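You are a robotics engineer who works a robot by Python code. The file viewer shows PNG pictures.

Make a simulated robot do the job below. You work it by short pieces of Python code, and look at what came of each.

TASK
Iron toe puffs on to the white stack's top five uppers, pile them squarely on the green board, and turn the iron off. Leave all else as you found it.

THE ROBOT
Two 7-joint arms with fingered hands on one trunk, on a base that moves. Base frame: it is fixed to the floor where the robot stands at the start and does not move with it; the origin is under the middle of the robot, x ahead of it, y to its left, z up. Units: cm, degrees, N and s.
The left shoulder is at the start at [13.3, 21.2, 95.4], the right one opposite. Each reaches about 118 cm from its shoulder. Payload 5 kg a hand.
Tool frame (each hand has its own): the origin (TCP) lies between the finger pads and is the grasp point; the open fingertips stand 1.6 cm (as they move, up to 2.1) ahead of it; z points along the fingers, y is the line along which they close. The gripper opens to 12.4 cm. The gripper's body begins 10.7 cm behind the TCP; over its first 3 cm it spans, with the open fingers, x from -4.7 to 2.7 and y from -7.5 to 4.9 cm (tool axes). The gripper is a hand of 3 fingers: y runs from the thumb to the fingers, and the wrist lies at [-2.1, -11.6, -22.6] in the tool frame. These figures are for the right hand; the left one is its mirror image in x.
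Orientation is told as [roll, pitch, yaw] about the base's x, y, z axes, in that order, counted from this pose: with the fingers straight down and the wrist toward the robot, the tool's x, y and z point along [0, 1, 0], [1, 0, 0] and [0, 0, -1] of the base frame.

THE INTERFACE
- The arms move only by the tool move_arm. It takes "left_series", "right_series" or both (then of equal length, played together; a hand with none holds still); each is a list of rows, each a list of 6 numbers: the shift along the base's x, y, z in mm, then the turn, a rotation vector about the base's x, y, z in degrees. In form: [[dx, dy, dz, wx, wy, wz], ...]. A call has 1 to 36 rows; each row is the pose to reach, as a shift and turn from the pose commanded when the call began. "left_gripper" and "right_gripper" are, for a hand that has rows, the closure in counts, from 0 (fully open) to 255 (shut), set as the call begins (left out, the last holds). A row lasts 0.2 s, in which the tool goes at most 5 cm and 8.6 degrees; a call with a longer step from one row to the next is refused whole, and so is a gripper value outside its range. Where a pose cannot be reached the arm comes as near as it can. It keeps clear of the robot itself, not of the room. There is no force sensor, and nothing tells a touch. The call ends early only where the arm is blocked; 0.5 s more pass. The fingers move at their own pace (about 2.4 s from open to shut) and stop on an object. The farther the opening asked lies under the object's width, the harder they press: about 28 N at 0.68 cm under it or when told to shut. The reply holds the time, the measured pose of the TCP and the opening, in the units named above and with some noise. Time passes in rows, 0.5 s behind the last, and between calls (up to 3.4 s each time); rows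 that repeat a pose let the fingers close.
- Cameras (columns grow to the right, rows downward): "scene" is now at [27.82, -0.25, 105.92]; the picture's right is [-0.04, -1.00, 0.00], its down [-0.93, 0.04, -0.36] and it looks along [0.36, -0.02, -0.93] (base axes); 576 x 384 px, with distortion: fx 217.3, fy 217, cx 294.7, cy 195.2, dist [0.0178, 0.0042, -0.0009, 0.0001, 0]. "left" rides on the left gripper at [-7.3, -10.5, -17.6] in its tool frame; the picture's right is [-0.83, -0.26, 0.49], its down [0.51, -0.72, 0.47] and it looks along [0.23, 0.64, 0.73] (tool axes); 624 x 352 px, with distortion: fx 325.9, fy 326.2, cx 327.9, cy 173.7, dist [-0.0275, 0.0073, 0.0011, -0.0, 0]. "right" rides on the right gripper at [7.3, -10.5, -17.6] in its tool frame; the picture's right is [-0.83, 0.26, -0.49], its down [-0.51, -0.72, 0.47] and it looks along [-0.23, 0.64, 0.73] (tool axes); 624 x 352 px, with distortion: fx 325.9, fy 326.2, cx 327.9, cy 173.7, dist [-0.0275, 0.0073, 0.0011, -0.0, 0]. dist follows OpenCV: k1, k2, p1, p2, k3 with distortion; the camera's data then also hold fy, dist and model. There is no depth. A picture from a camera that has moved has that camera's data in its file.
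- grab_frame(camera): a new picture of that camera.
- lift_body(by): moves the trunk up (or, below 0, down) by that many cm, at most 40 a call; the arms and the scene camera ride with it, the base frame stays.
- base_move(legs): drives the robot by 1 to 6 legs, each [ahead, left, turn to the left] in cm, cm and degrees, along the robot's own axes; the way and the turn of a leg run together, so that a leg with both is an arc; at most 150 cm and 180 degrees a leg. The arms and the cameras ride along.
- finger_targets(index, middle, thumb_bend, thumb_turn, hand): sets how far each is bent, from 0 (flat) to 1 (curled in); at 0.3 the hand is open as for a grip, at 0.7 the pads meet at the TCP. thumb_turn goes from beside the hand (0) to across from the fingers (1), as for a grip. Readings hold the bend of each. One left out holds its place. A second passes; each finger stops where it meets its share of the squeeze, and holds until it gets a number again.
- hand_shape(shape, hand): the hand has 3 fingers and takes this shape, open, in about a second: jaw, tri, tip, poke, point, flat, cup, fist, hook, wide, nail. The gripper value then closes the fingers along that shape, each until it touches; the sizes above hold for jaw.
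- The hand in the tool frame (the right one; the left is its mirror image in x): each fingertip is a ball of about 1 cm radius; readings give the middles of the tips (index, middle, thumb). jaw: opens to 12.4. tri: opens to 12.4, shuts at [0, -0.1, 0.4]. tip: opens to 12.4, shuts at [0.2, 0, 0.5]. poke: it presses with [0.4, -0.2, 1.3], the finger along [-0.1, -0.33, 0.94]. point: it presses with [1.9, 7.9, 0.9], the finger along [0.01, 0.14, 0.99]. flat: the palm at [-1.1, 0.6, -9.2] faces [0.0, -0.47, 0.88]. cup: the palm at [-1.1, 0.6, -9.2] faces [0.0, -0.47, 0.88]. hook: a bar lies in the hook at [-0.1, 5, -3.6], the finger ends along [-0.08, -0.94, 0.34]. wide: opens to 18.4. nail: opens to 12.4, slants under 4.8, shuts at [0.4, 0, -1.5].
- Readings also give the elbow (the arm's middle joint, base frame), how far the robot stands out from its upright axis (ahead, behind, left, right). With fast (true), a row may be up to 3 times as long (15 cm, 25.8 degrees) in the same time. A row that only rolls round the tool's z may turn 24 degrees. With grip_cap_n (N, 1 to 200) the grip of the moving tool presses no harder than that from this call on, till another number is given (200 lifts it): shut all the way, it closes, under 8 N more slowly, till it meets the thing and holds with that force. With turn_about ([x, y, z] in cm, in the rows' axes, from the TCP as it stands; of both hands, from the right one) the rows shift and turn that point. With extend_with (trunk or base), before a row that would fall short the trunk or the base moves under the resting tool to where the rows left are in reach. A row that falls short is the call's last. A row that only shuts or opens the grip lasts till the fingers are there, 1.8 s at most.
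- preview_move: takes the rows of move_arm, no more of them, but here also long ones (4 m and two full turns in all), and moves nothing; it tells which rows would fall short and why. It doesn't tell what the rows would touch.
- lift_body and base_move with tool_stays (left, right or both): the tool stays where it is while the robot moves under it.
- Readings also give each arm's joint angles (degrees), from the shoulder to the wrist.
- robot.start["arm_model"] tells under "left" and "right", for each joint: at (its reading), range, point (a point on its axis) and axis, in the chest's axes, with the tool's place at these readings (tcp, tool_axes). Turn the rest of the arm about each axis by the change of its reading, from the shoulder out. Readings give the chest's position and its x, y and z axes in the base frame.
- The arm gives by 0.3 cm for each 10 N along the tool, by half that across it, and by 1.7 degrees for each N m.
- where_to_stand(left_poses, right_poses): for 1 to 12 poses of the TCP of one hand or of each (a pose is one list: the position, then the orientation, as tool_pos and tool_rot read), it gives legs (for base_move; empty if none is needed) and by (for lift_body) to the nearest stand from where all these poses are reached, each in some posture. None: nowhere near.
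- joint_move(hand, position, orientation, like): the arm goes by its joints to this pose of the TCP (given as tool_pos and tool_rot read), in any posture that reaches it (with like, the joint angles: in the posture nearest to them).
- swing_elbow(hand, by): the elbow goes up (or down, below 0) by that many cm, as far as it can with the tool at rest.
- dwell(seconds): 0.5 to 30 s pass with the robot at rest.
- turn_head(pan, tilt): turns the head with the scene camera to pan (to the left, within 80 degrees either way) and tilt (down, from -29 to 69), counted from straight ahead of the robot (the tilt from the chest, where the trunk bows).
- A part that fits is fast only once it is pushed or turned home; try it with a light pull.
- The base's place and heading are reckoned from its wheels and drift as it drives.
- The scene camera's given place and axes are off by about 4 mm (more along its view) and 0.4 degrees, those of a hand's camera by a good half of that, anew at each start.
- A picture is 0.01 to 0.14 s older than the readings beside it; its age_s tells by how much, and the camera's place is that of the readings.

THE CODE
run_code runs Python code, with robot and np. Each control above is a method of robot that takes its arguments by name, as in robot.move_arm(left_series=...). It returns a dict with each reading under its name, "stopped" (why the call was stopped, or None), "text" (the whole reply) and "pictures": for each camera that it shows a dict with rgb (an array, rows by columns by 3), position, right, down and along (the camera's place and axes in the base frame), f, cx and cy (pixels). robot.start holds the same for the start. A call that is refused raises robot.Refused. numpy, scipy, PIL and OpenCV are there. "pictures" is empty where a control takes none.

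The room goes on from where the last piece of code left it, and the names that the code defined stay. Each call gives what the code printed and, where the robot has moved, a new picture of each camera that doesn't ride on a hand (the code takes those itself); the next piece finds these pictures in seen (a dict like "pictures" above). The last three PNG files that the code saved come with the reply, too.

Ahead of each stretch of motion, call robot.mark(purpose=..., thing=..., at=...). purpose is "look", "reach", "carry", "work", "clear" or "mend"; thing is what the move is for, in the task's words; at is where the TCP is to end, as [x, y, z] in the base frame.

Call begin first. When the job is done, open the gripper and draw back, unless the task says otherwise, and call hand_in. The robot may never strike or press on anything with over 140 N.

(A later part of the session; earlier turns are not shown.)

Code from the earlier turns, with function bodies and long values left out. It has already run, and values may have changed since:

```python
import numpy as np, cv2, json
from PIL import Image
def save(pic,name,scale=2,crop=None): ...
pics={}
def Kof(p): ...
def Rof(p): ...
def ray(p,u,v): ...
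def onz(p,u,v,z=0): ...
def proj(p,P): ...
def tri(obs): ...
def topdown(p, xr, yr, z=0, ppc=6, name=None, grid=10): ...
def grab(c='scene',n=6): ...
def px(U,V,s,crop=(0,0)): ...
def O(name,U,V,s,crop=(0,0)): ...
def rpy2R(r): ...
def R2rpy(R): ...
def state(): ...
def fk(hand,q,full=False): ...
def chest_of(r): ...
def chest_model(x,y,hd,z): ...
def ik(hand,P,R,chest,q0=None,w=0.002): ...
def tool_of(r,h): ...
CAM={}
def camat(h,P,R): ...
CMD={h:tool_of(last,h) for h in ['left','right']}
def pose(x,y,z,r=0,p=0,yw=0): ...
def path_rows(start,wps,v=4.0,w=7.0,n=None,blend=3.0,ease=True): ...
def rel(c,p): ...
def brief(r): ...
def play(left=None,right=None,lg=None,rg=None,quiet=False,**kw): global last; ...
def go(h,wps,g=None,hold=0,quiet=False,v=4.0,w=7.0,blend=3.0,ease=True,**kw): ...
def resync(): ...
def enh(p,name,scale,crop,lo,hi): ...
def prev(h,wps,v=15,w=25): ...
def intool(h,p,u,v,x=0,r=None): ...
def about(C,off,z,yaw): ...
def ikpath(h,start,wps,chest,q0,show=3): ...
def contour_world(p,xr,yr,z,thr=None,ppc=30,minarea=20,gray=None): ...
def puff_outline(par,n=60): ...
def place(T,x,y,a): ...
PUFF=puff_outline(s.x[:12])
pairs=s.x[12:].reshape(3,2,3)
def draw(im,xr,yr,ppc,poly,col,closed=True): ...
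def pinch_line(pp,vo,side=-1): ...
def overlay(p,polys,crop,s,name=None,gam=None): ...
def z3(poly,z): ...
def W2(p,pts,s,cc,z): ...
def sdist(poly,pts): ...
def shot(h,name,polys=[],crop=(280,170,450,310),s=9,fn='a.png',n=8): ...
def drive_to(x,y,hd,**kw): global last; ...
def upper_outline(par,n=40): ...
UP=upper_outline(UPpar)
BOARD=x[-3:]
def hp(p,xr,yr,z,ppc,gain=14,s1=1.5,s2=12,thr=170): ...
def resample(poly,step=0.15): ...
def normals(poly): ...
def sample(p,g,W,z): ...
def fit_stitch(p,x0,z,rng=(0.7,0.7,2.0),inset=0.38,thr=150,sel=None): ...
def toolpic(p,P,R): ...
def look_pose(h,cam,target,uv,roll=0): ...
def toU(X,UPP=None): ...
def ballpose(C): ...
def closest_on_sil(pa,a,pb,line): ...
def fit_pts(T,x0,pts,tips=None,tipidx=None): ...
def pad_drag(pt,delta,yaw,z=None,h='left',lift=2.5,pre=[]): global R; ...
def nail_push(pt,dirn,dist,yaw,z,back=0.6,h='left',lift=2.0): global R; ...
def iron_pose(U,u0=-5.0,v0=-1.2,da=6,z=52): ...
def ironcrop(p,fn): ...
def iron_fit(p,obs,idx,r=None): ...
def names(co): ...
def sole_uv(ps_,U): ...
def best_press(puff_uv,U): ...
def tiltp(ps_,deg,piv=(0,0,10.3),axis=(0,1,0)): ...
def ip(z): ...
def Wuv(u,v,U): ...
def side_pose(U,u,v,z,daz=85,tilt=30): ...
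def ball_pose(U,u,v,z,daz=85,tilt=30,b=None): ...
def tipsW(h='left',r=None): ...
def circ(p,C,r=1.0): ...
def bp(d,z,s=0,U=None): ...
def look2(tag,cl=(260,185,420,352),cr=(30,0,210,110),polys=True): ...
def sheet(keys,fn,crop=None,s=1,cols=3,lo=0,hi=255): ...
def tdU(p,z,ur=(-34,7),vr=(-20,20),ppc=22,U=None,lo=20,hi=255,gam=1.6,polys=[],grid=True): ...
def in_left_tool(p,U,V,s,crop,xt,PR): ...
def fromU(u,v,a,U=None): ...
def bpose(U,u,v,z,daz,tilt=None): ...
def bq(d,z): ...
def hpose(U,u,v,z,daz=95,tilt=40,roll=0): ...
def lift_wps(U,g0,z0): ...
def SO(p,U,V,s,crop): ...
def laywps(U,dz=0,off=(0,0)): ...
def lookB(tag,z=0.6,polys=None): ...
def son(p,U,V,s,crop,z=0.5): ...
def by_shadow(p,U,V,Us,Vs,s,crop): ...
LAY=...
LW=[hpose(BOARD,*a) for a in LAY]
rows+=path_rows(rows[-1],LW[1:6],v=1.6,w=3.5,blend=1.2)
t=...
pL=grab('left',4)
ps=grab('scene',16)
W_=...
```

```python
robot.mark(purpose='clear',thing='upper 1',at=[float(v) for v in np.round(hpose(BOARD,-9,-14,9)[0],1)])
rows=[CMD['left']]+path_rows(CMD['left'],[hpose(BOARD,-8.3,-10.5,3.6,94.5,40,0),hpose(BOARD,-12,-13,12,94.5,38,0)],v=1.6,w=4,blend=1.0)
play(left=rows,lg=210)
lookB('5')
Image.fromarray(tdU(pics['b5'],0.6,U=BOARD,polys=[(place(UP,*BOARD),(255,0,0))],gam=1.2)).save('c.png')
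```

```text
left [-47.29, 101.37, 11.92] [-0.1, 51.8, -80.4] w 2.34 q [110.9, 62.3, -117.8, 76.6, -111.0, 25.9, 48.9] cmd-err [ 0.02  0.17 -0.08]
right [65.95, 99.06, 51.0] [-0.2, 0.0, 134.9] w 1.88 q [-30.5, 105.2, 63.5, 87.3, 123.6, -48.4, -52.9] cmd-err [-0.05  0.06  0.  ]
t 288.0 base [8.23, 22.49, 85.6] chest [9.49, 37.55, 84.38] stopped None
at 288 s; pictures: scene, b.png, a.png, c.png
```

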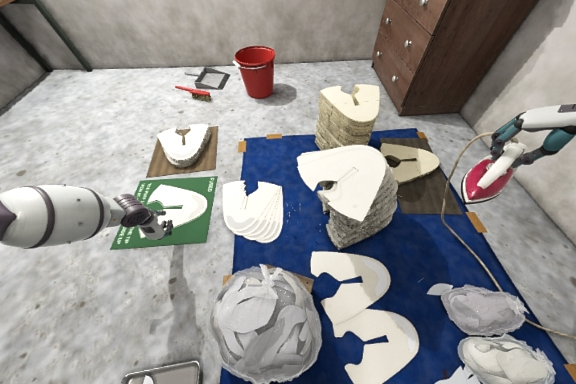

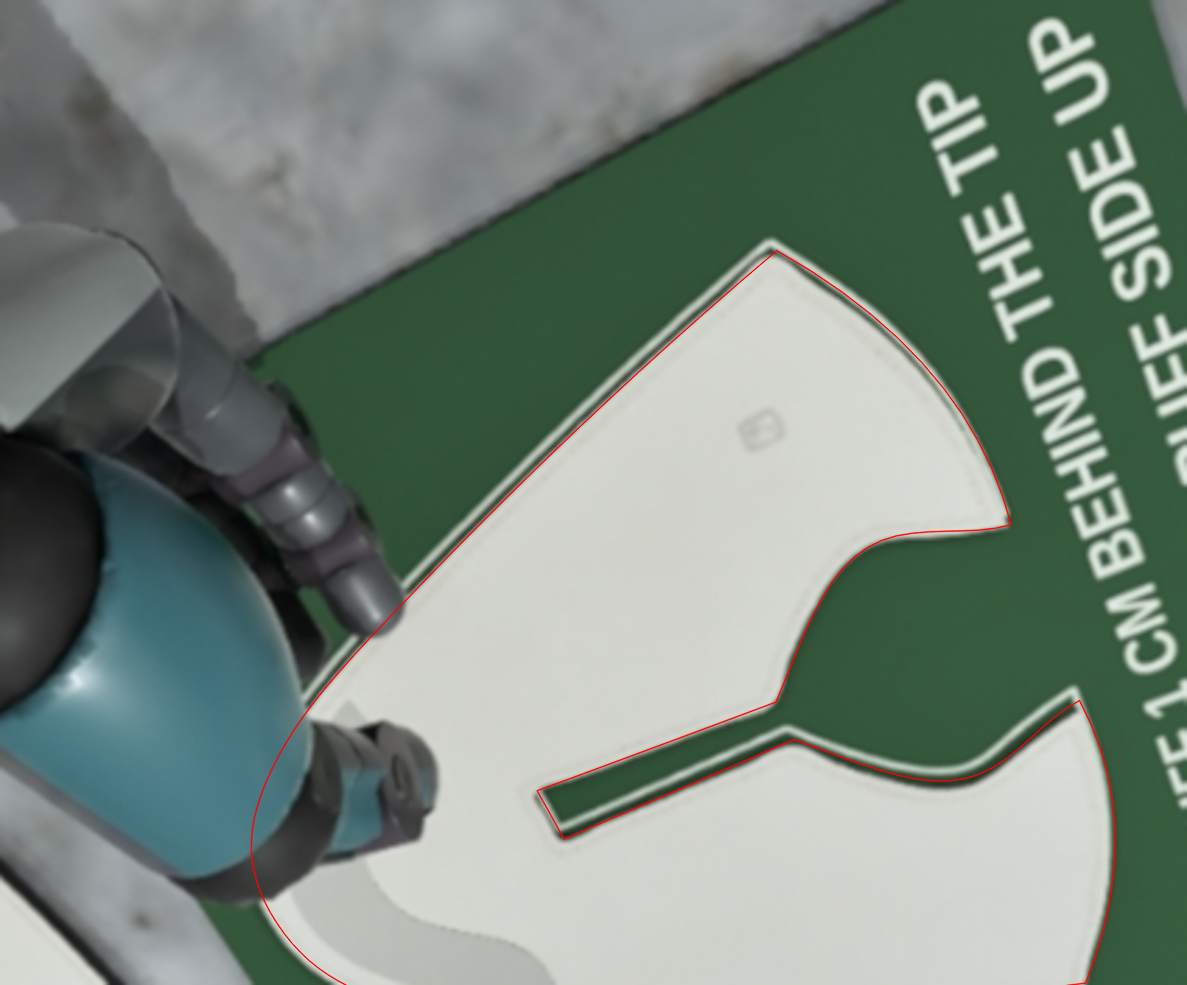

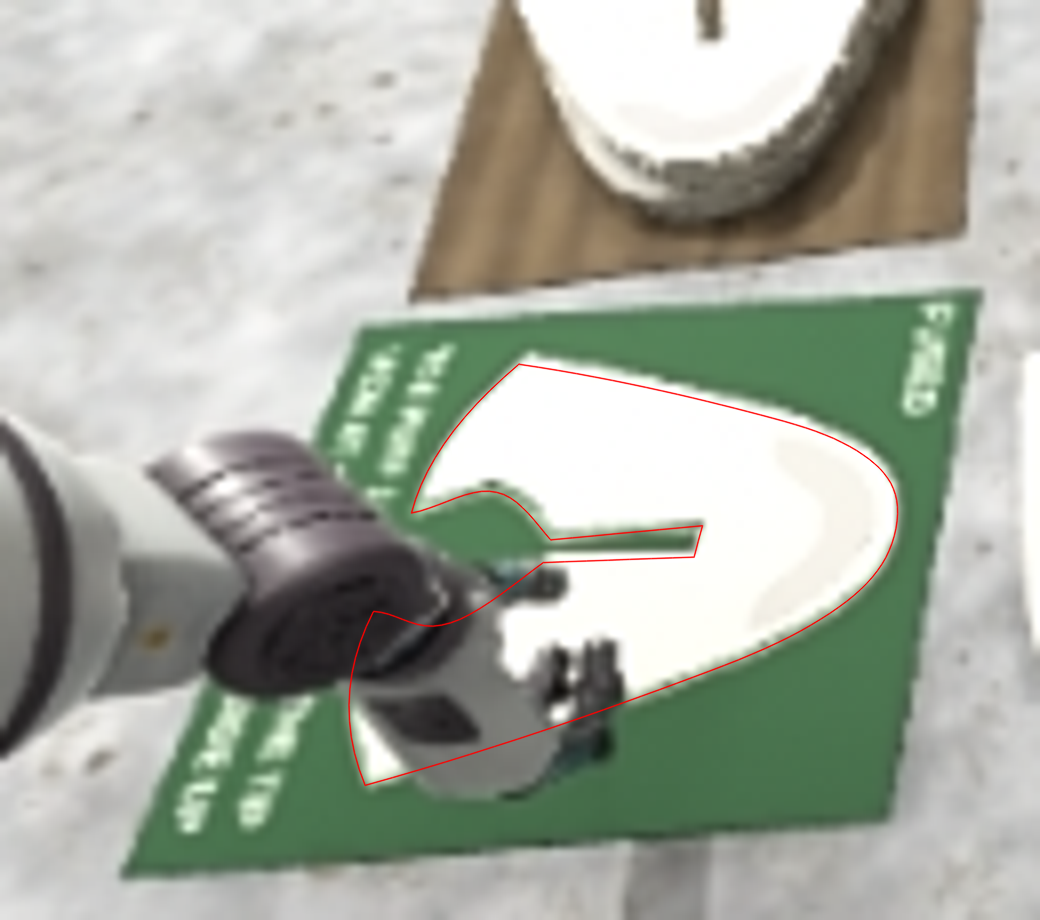

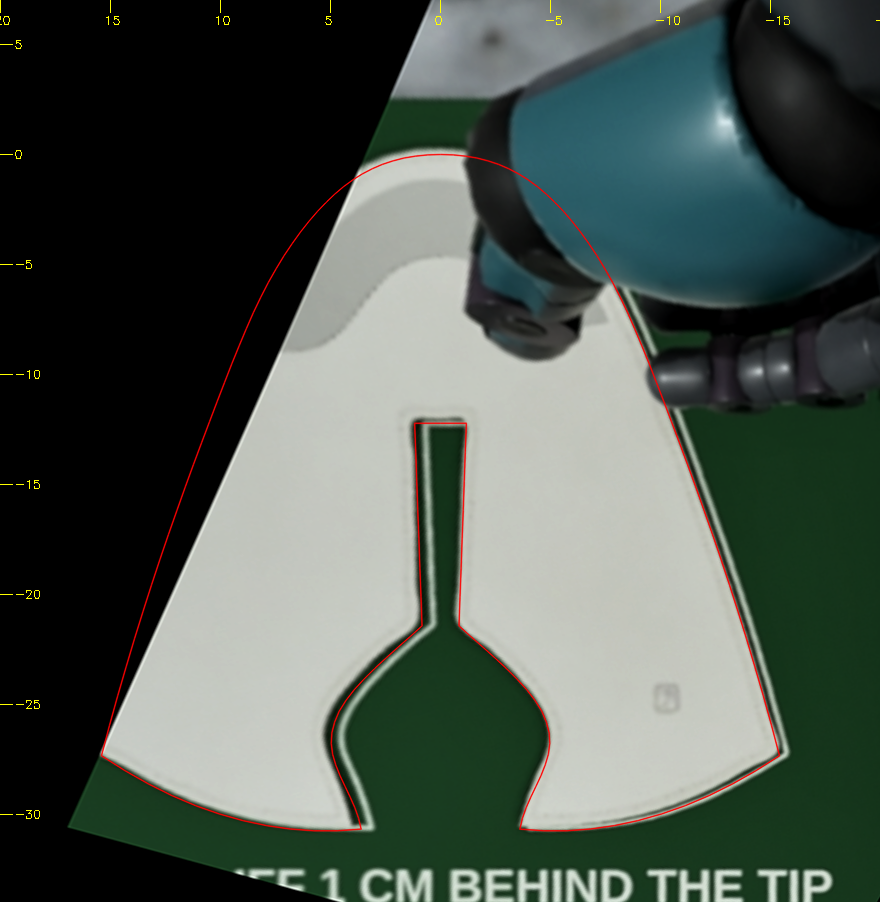

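```python
o,a,az,w=pinch_line(pairs[1][1],3.0); print(o,a,az,w)
wps=[pose(-46,75,20,0,28,-90),pose(-38,47,15,0,5,-103),pose(-33.5,36.5,9,0,0,az)]
rows=path_rows(CMD['left'],wps,v=4.5,w=6,blend=6)
t=robot.preview_move(left_series=[rel(CMD['left'],p) for p in rows+[pose(-33.3,34.2,0,0,-3,az)]])['text']; print(len(rows),t[:400]); assert t.startswith('every')
robot.mark(purpose='reach',thing='toe puff 2',at=[-33.3,34.2,0])
last=robot.hand_shape(shape='nail',hand='left')
play(left=rows,lg=183)
print(last['left_fingertips'])
pL=grab('left',10); pics['t1']=pL
overlay(pL,[(z3(place(PUFF,*pp_),0.35),c_) for pr_ in pairs[1:] for pp_,c_ in zip(pr_,[(0,0,255),(255,0,0)])],(200,60,600,352),3.2,'b.png')
ps=grab('scene',8); pics['st1']=ps; save(ps,'a_scene.png',2)
```

```text
[-34.19  33.03] [-33.02  36.19] -110.2909630462999 3.370717258083662
18 every row is in reach
left fingertips at the last pose, as now bent (base frame): [[-34.8, 32.6, -0.5], [-32.5, 31.7, -0.5], [-32.5, 36.3, -0.7]]
left [-33.51, 36.42, 8.99] [-0.2, 0.0, -110.2] w 3.52 q [86.6, 68.4, -130.1, 117.0, -132.6, 56.2, 56.2] cmd-err [-0.01 -0.08 -0.01]
right [66.05, 98.99, 50.94] [-0.2, 0.0, 134.9] w 1.9 q [-30.6, 105.2, 63.5, 87.2, 123.7, -48.2, -53.0] cmd-err [ 0.05 -0.01 -0.06]
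t 293.1 base [8.23, 22.49, 85.6] chest [9.38, 37.63, 84.52] stopped None
[[-0.4, 2.74, -1.59], [1.28, -0.3, -5.75], [-0.28, -2.82, -1.61]]
at 293 s; pictures: scene, b.png, a_scene.png
```

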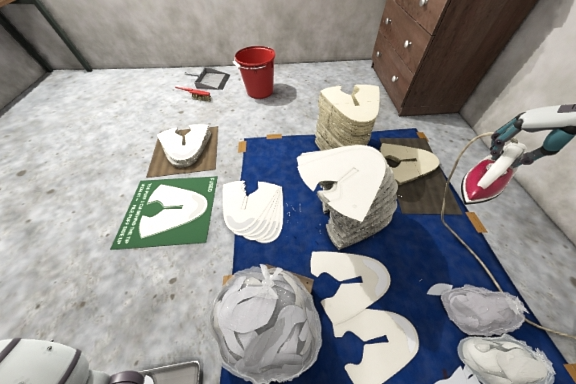

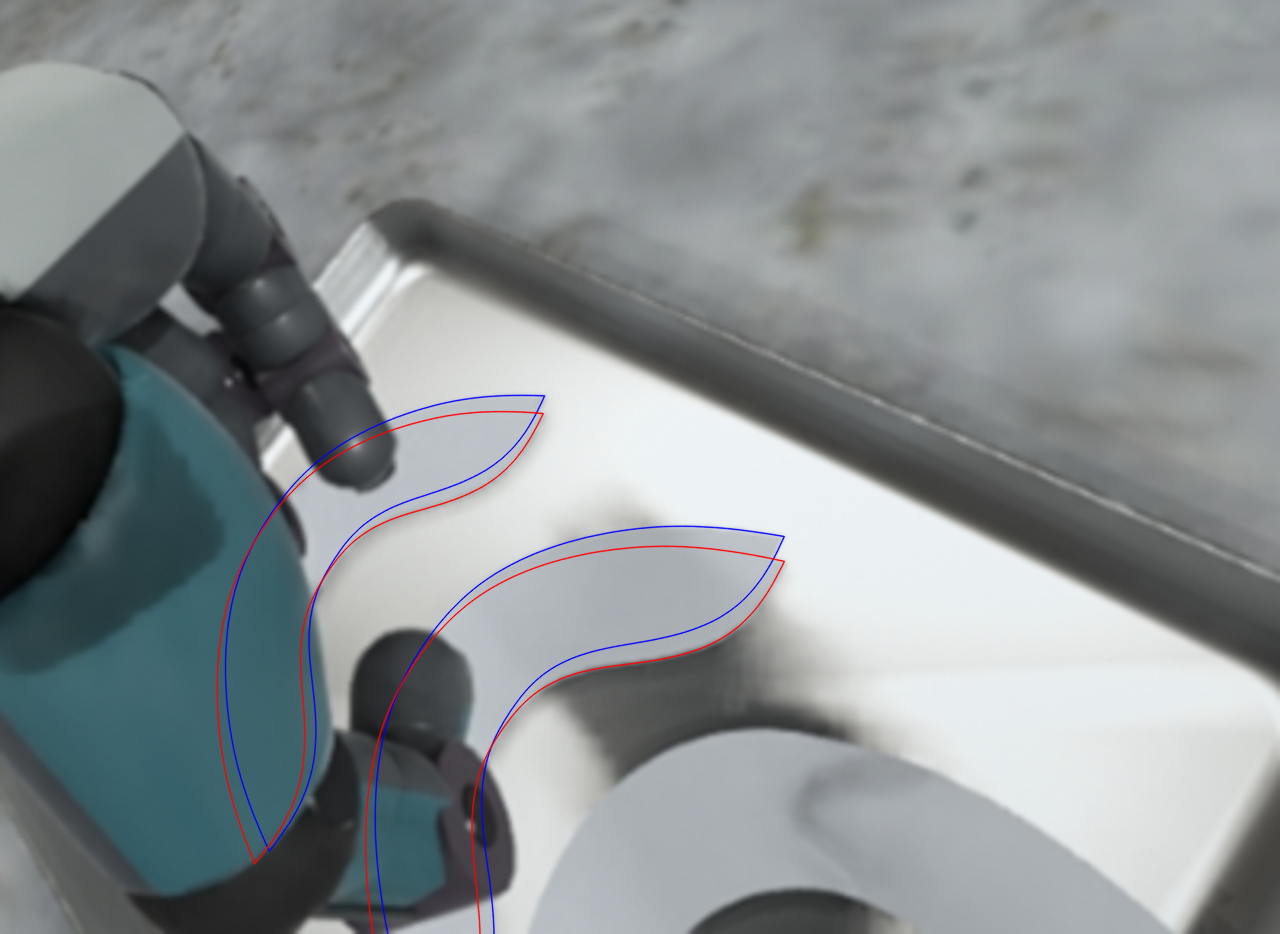

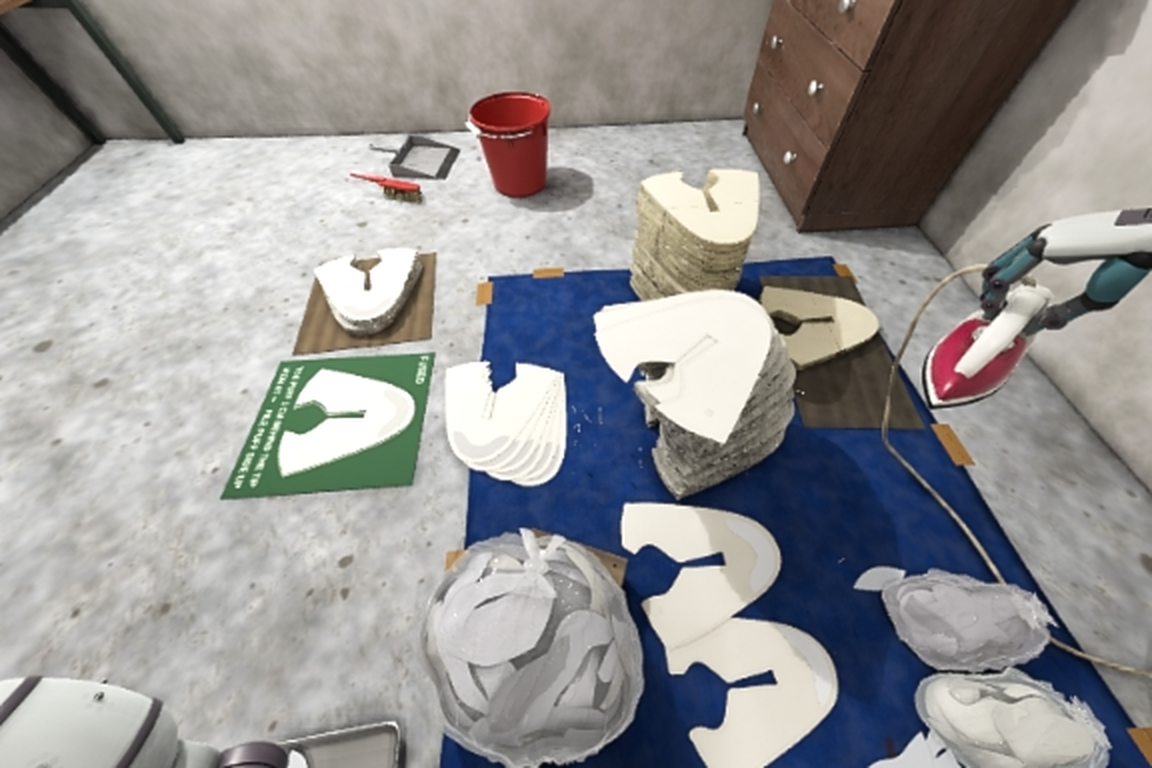

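```python
def tool_from_cam(p,h='left'):
    t,Rc=CAM[h]; A=np.array([p['right'],p['down'],p['along']]); R_=A.T@Rc; U_,_,V_=np.linalg.svd(R_); R_=U_@V_; return np.array(p['position'])-R_@t,R_
p=pics['l25']; P_,R_=tool_from_cam(p); print(P_,R2rpy(R_))
def tdT(p,z,P_,az,ppc=70,hw=7,lo=100,hi=230,polys=[]):
    return tdU(p,z,ur=(-hw+1,hw-1),vr=(-hw-1,hw-1),ppc=ppc,U=np.r_[P_[:2],az],lo=lo,hi=hi,gam=1,polys=polys)
im1=tdT(p,0.35,P_,R2rpy(R_)[2],polys=[(place(PUFF,*pp0),c_) for pp0,c_ in zip(pairs[0],[(0,0,255),(255,0,0)])])
p=pics['t1']; mid=np.r_[(o+a)/2]
im2=tdT(p,0.35,mid,az,polys=[(place(PUFF,*pp0),c_) for pp0,c_ in zip(pairs[1],[(0,0,255),(255,0,0)])],lo=130,hi=240)
Image.fromarray(np.hstack([im1,im2])).save('a.png')
enh(pics['l25'],'b.png',12,(280,180,390,290),40,220)
```

```text
[-34.9   43.01   0.08] [   0.09   -2.7  -119.31]
at 293 s; pictures: a.png, b.png
```

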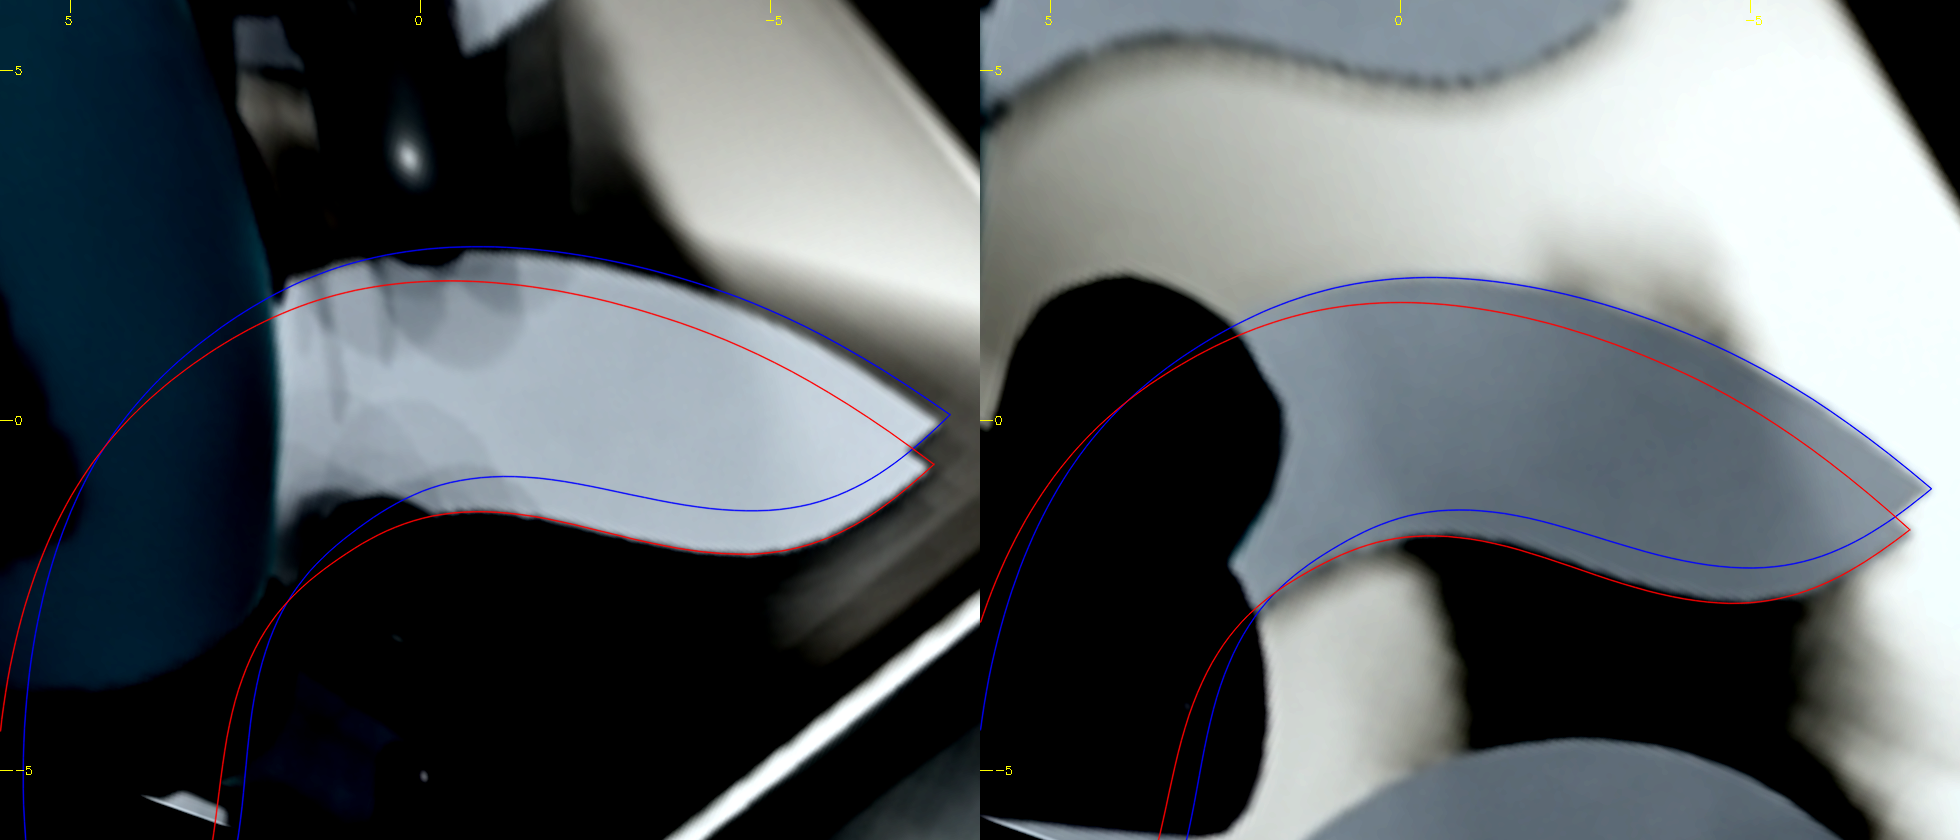

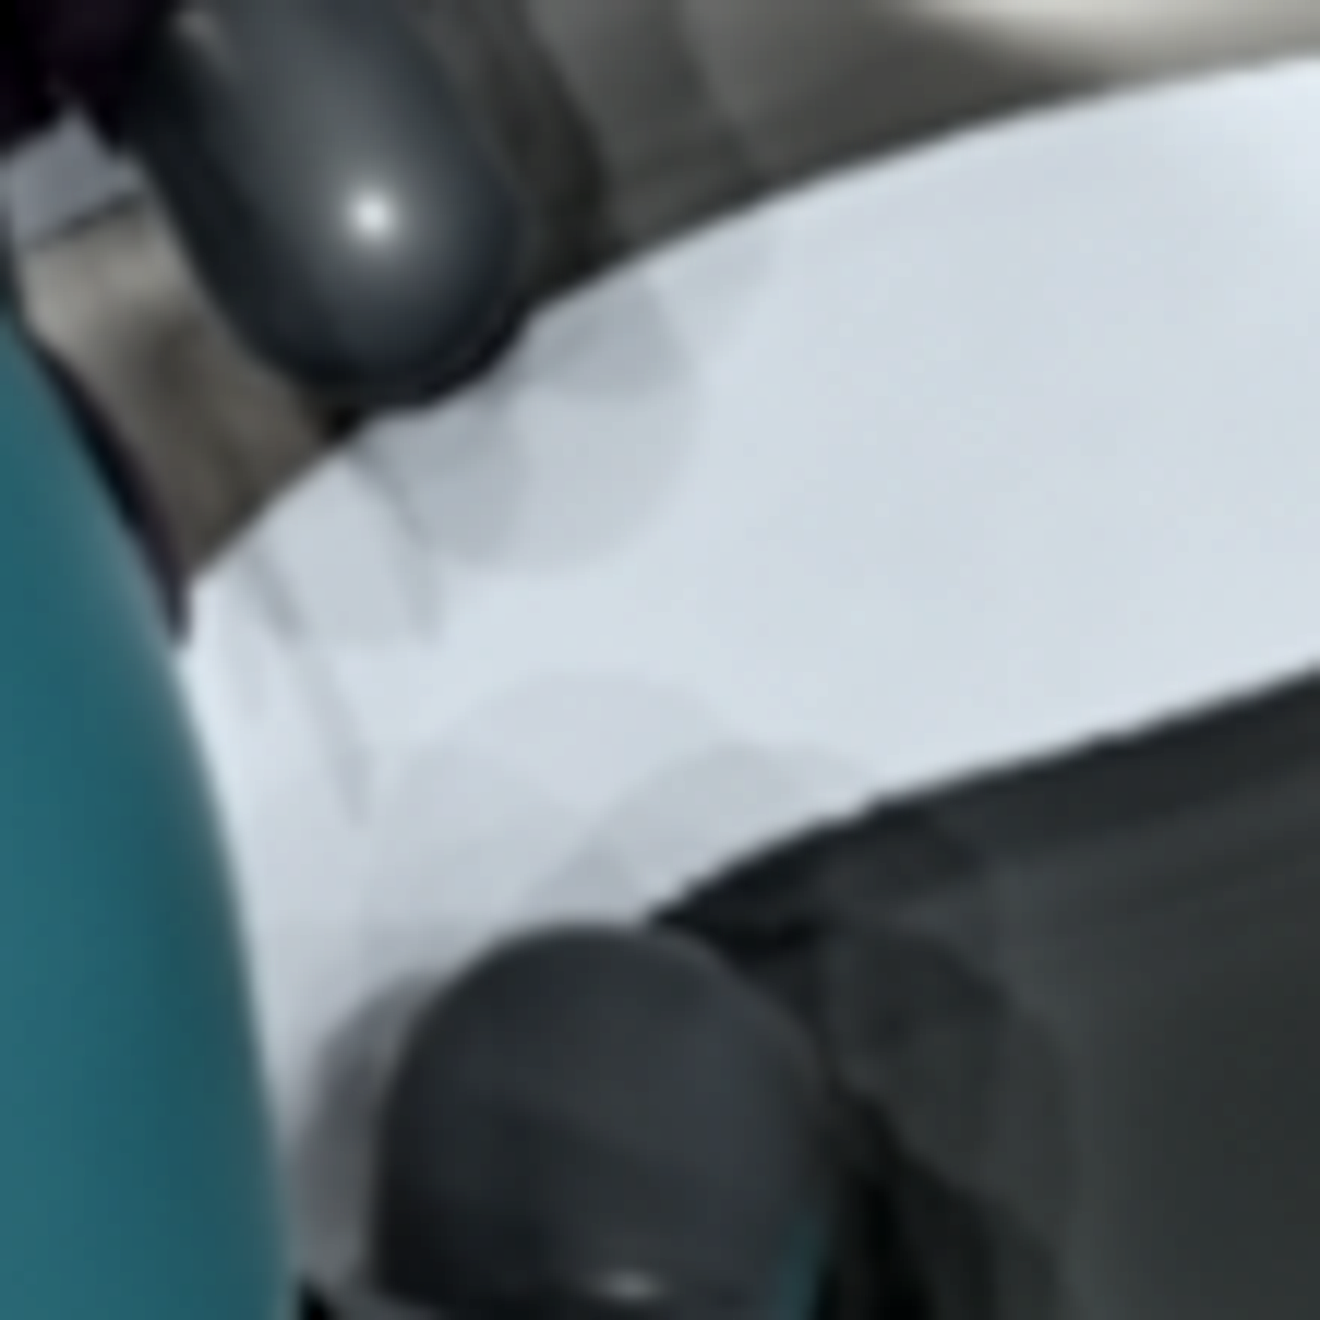

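```python
def pinch_pose(o,a,az,out=0.18,ny=2.03,z=-0.2,pitch=-2):
    d=np.array([np.cos(np.radians(az)),np.sin(np.radians(az))]); l=np.array([-d[1],d[0]])
    c=o+d*(out-ny)+l*0.15
    return pose(c[0],c[1],z,0,pitch,az)
PP=pinch_pose(o,a,az); print(PP[0])
robot.mark(purpose='reach',thing='toe puff 2',at=[float(v) for v in np.round(PP[0],1)])
go('left',[(PP[0]+[0,0,1.5],PP[1])],g=190,v=2.5,hold=1)
err=tool_of(last,'left')[0]-CMD['left'][0]; print(err)
pL=grab('left',6); pics['t2']=pL
P_,R_=tool_of(last,'left')
Image.fromarray(tdT(pL,0.35,P_,az,polys=[(place(PUFF,*pp0),c_) for pp0,c_ in zip(pairs[1],[(0,0,255),(255,0,0)])],lo=40,hi=240)).save('a.png')
print(last['left_fingertips'],toU(o,np.r_[P_[:2],az]),toU(a,np.r_[P_[:2],az]))
```

```text
[-33.4   34.71  -0.2 ]
left [-33.4, 34.66, 1.33] [0.0, -2.0, -110.2] w 3.24 q [75.5, 61.4, -121.5, 104.7, -129.2, 53.7, 52.5] cmd-err [ 0.   -0.05  0.03]
right [66.04, 99.0, 50.89] [-0.2, 0.0, 134.9] w 1.9 q [-30.7, 105.2, 63.5, 87.2, 123.7, -48.2, -53.0] cmd-err [ 0.04  0.   -0.11]
t 294.6 base [8.23, 22.49, 85.6] chest [9.39, 37.64, 84.55] stopped None
[ 0.   -0.05  0.03]
[[-0.37, 2.57, -1.54], [1.28, -0.3, -5.75], [-0.35, -2.76, -1.6]] [ 1.8  -0.17] [-1.57 -0.17]
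at 295 s; pictures: scene, a.png
```

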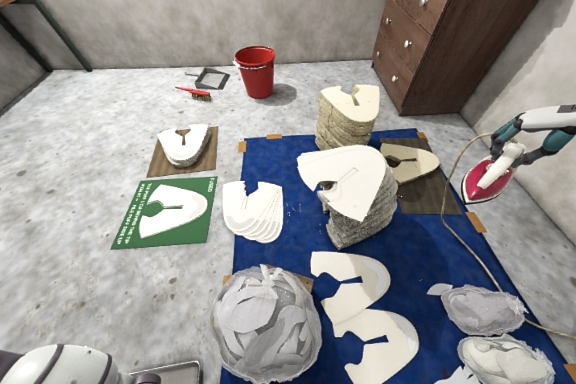

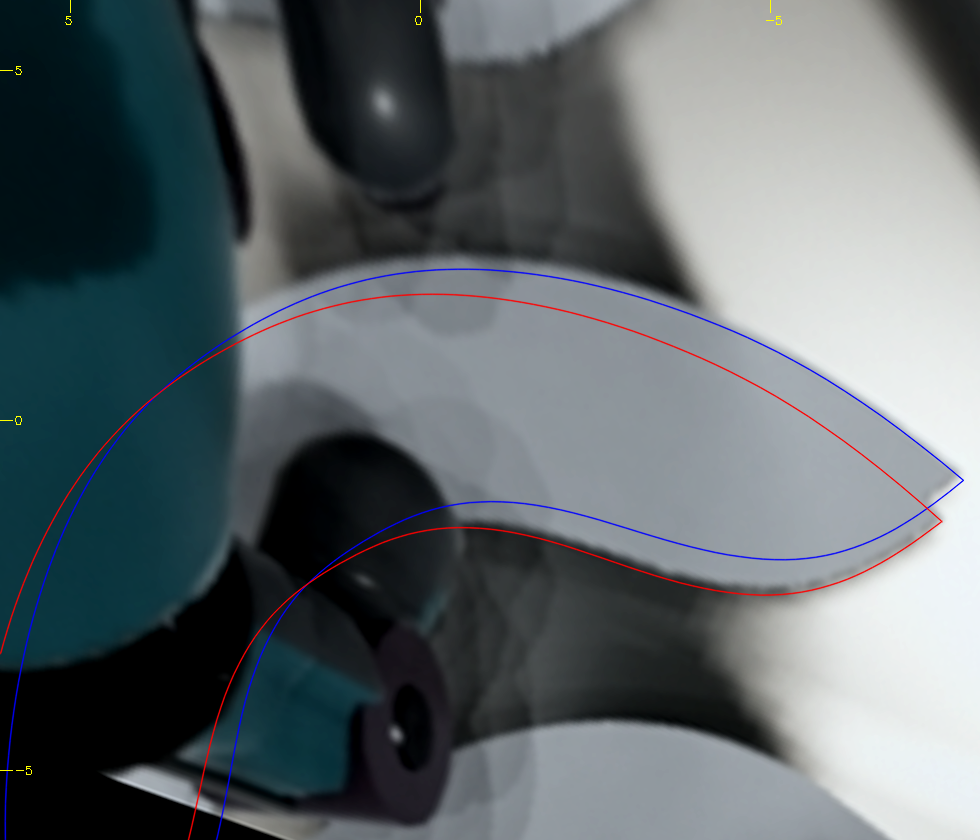

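```python
d2=np.array([np.cos(np.radians(az)),np.sin(np.radians(az)),0])
PP=(PP[0]+d2*0.1,PP[1])
go('left',[PP],v=0.7,hold=1)
pics['t3']=grab('left',4)
go('left',[PP],g=214,hold=1,grip_cap_n=5); print(last['left_fingertips'])
pics['t4']=grab('left',6)
sheet(['t3','t4'],'a.png',(280,165,460,300),5,2,40,230)
```

```text
left [-33.31, 34.79, -0.14] [0.0, -1.8, -110.3] w 3.25 q [74.6, 60.1, -121.0, 102.4, -128.7, 52.8, 51.9] cmd-err [0.13 0.17 0.06]
right [66.05, 99.0, 50.9] [-0.2, 0.0, 134.9] w 1.9 q [-30.7, 105.2, 63.5, 87.2, 123.7, -48.2, -53.0] cmd-err [ 0.05  0.   -0.1 ]
t 295.9 base [8.23, 22.49, 85.6] chest [9.4, 37.64, 84.55] stopped None
left [-33.31, 34.78, -0.14] [-0.1, -2.0, -110.2] w 2.68 q [74.7, 60.0, -121.0, 102.4, -128.6, 52.9, 51.9] cmd-err [0.13 0.16 0.06]
right [66.05, 99.0, 50.89] [-0.2, 0.0, 134.9] w 1.9 q [-30.7, 105.2, 63.5, 87.2, 123.7, -48.2, -53.0] cmd-err [ 0.05  0.   -0.11]
t 296.5 base [8.23, 22.49, 85.6] chest [9.41, 37.64, 84.55] stopped None
[[-0.5, 2.11, -1.5], [1.28, -0.3, -5.75], [-0.33, -2.38, -1.74]]
at 297 s; pictures: scene, a.png
```

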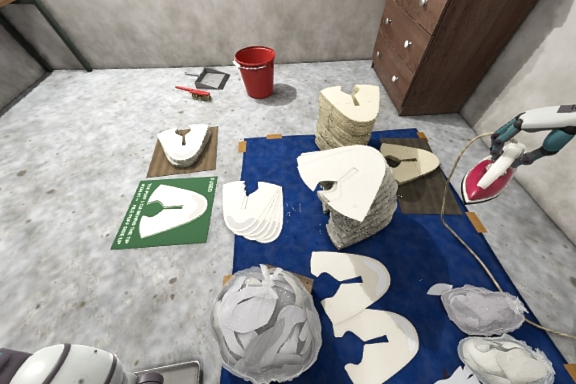

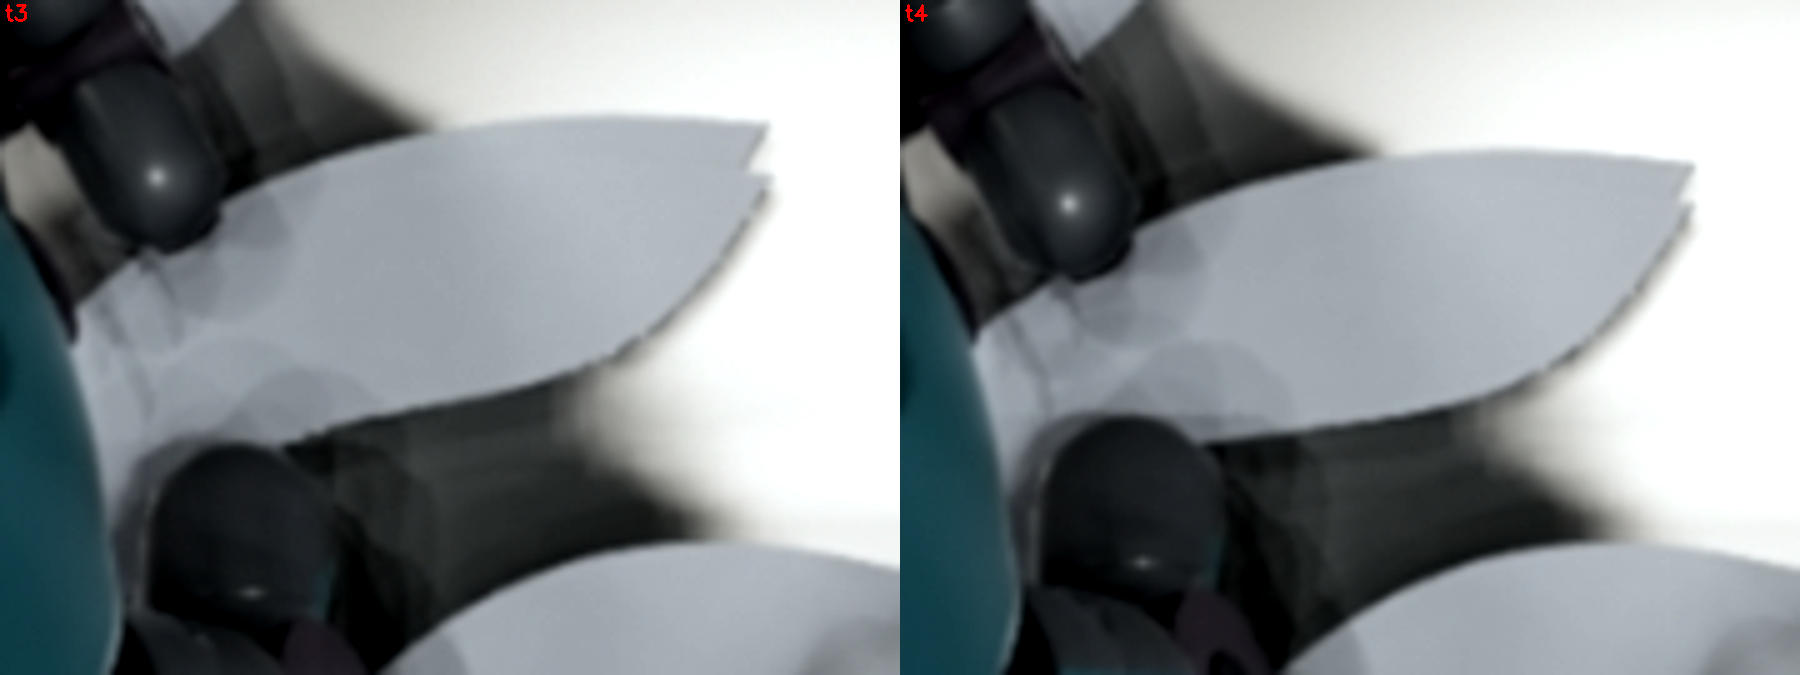

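```python
r=robot.grab_frame(camera='left'); print(r.get('left_fingertips'),r.get('left_gripper_width'),r['text'][:200])
pics['t5']=grab('left',10)
sheet(['t4','t5'],'a.png',(280,165,460,300),5,2,40,230)
enh(pics['t5'],'b.png',9,(290,190,450,290),130,200)
```

```text
None None taken
at 297 s; pictures: a.png, b.png
```

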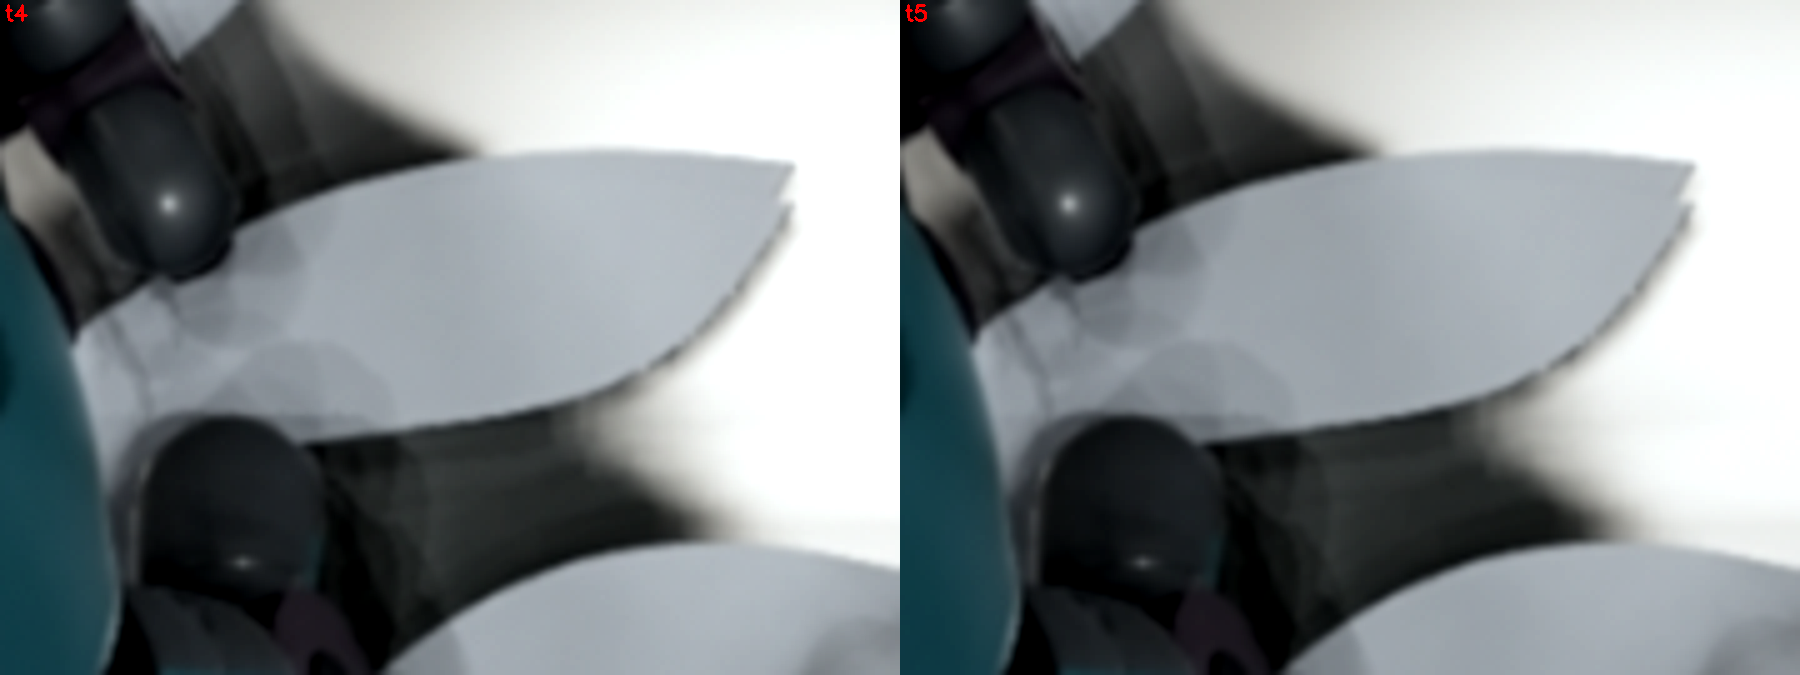

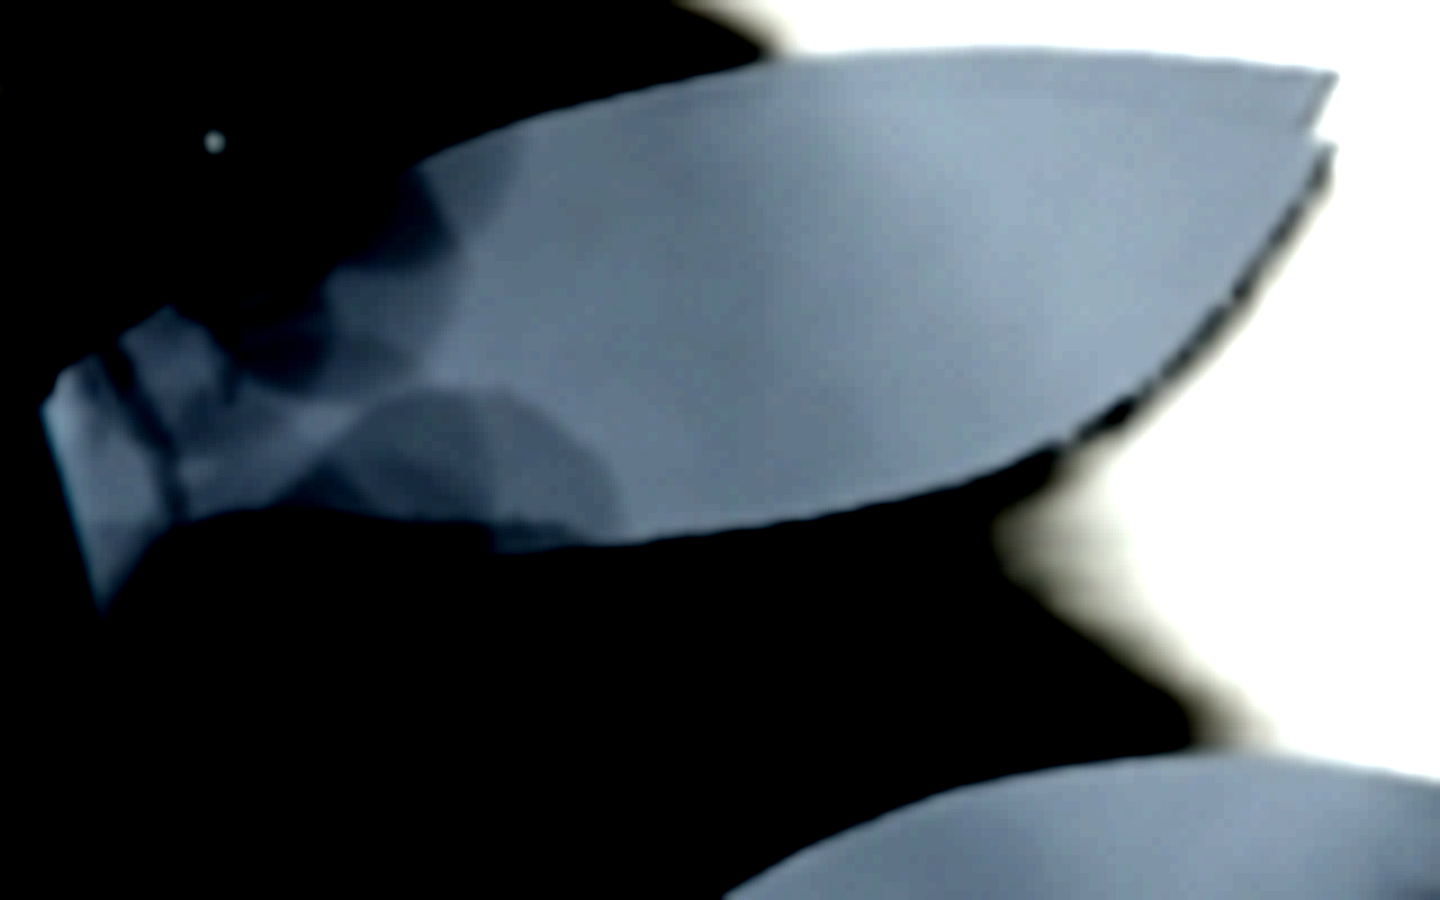

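```python
PP=(PP[0]+[0,0,0.12],PP[1])
go('left',[PP],g=226,hold=3,v=0.3); print(last['left_fingertips'])
pics['t6']=grab('left',3); pics['t7']=grab('left',6)
sheet(['t6','t7'],'a.png',(280,165,460,300),5,2,40,230)
```

```text
left [-33.32, 34.75, -0.13] [-0.1, -2.0, -110.2] w 0.93 q [74.6, 60.0, -121.0, 102.4, -128.6, 52.9, 51.9] cmd-err [ 0.12  0.13 -0.05]
right [66.05, 99.0, 50.9] [-0.2, 0.0, 134.9] w 1.9 q [-30.7, 105.2, 63.5, 87.2, 123.7, -48.2, -53.0] cmd-err [ 0.05  0.   -0.1 ]
t 298.5 base [8.23, 22.49, 85.6] chest [9.4, 37.64, 84.55] stopped None
[[-0.66, 1.32, -1.48], [1.28, -0.43, -6.22], [-0.21, -1.68, -1.7]]
at 299 s; pictures: scene, a.png
```

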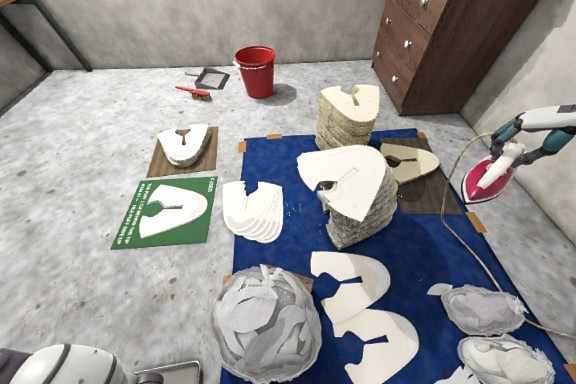

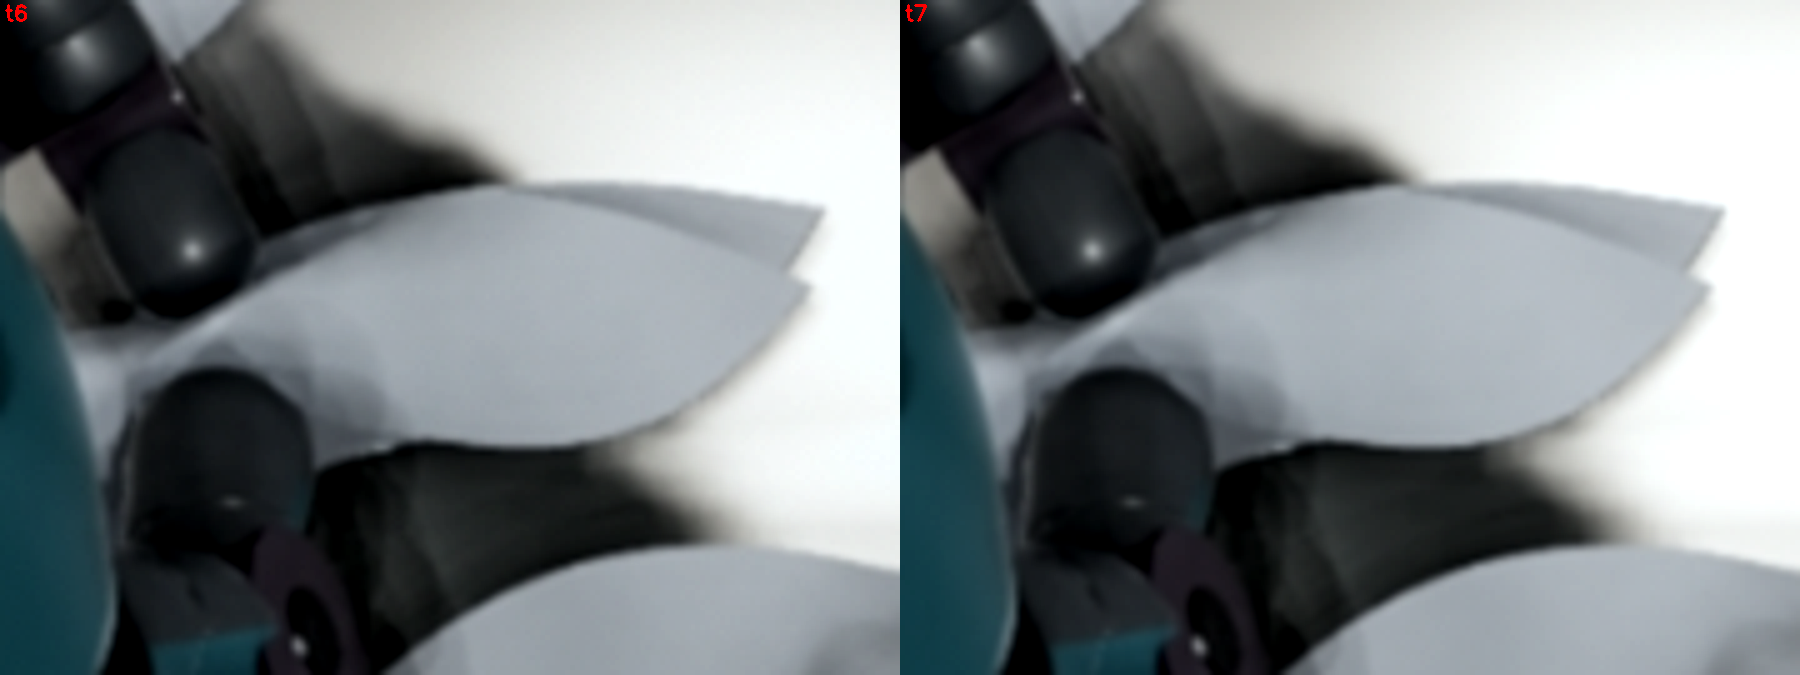

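```python
robot.mark(purpose='carry',thing='toe puff 2',at=[36,113,35])
go('left',[(PP[0]+[0,0,4.5],PP[1])],v=0.9); print(last['left_fingertips'])
pics['t8']=grab('left',4)
overlay(pics['t8'],[],(250,130,520,352),5,'a.png')
```

```text
left [-33.49, 34.64, 4.28] [0.0, -2.0, -110.2] w 0.86 q [76.7, 64.6, -121.8, 109.6, -130.7, 55.8, 53.4] cmd-err [-0.05  0.02 -0.14]
right [66.04, 99.0, 50.92] [-0.2, 0.0, 134.9] w 1.9 q [-30.6, 105.2, 63.5, 87.3, 123.6, -48.3, -53.0] cmd-err [ 0.04  0.   -0.08]
t 300.2 base [8.23, 22.49, 85.6] chest [9.39, 37.65, 84.47] stopped None
[[-0.58, 1.27, -1.38], [1.33, -0.36, -5.96], [-0.28, -1.63, -1.62]]
at 300 s; pictures: scene, a.png
```

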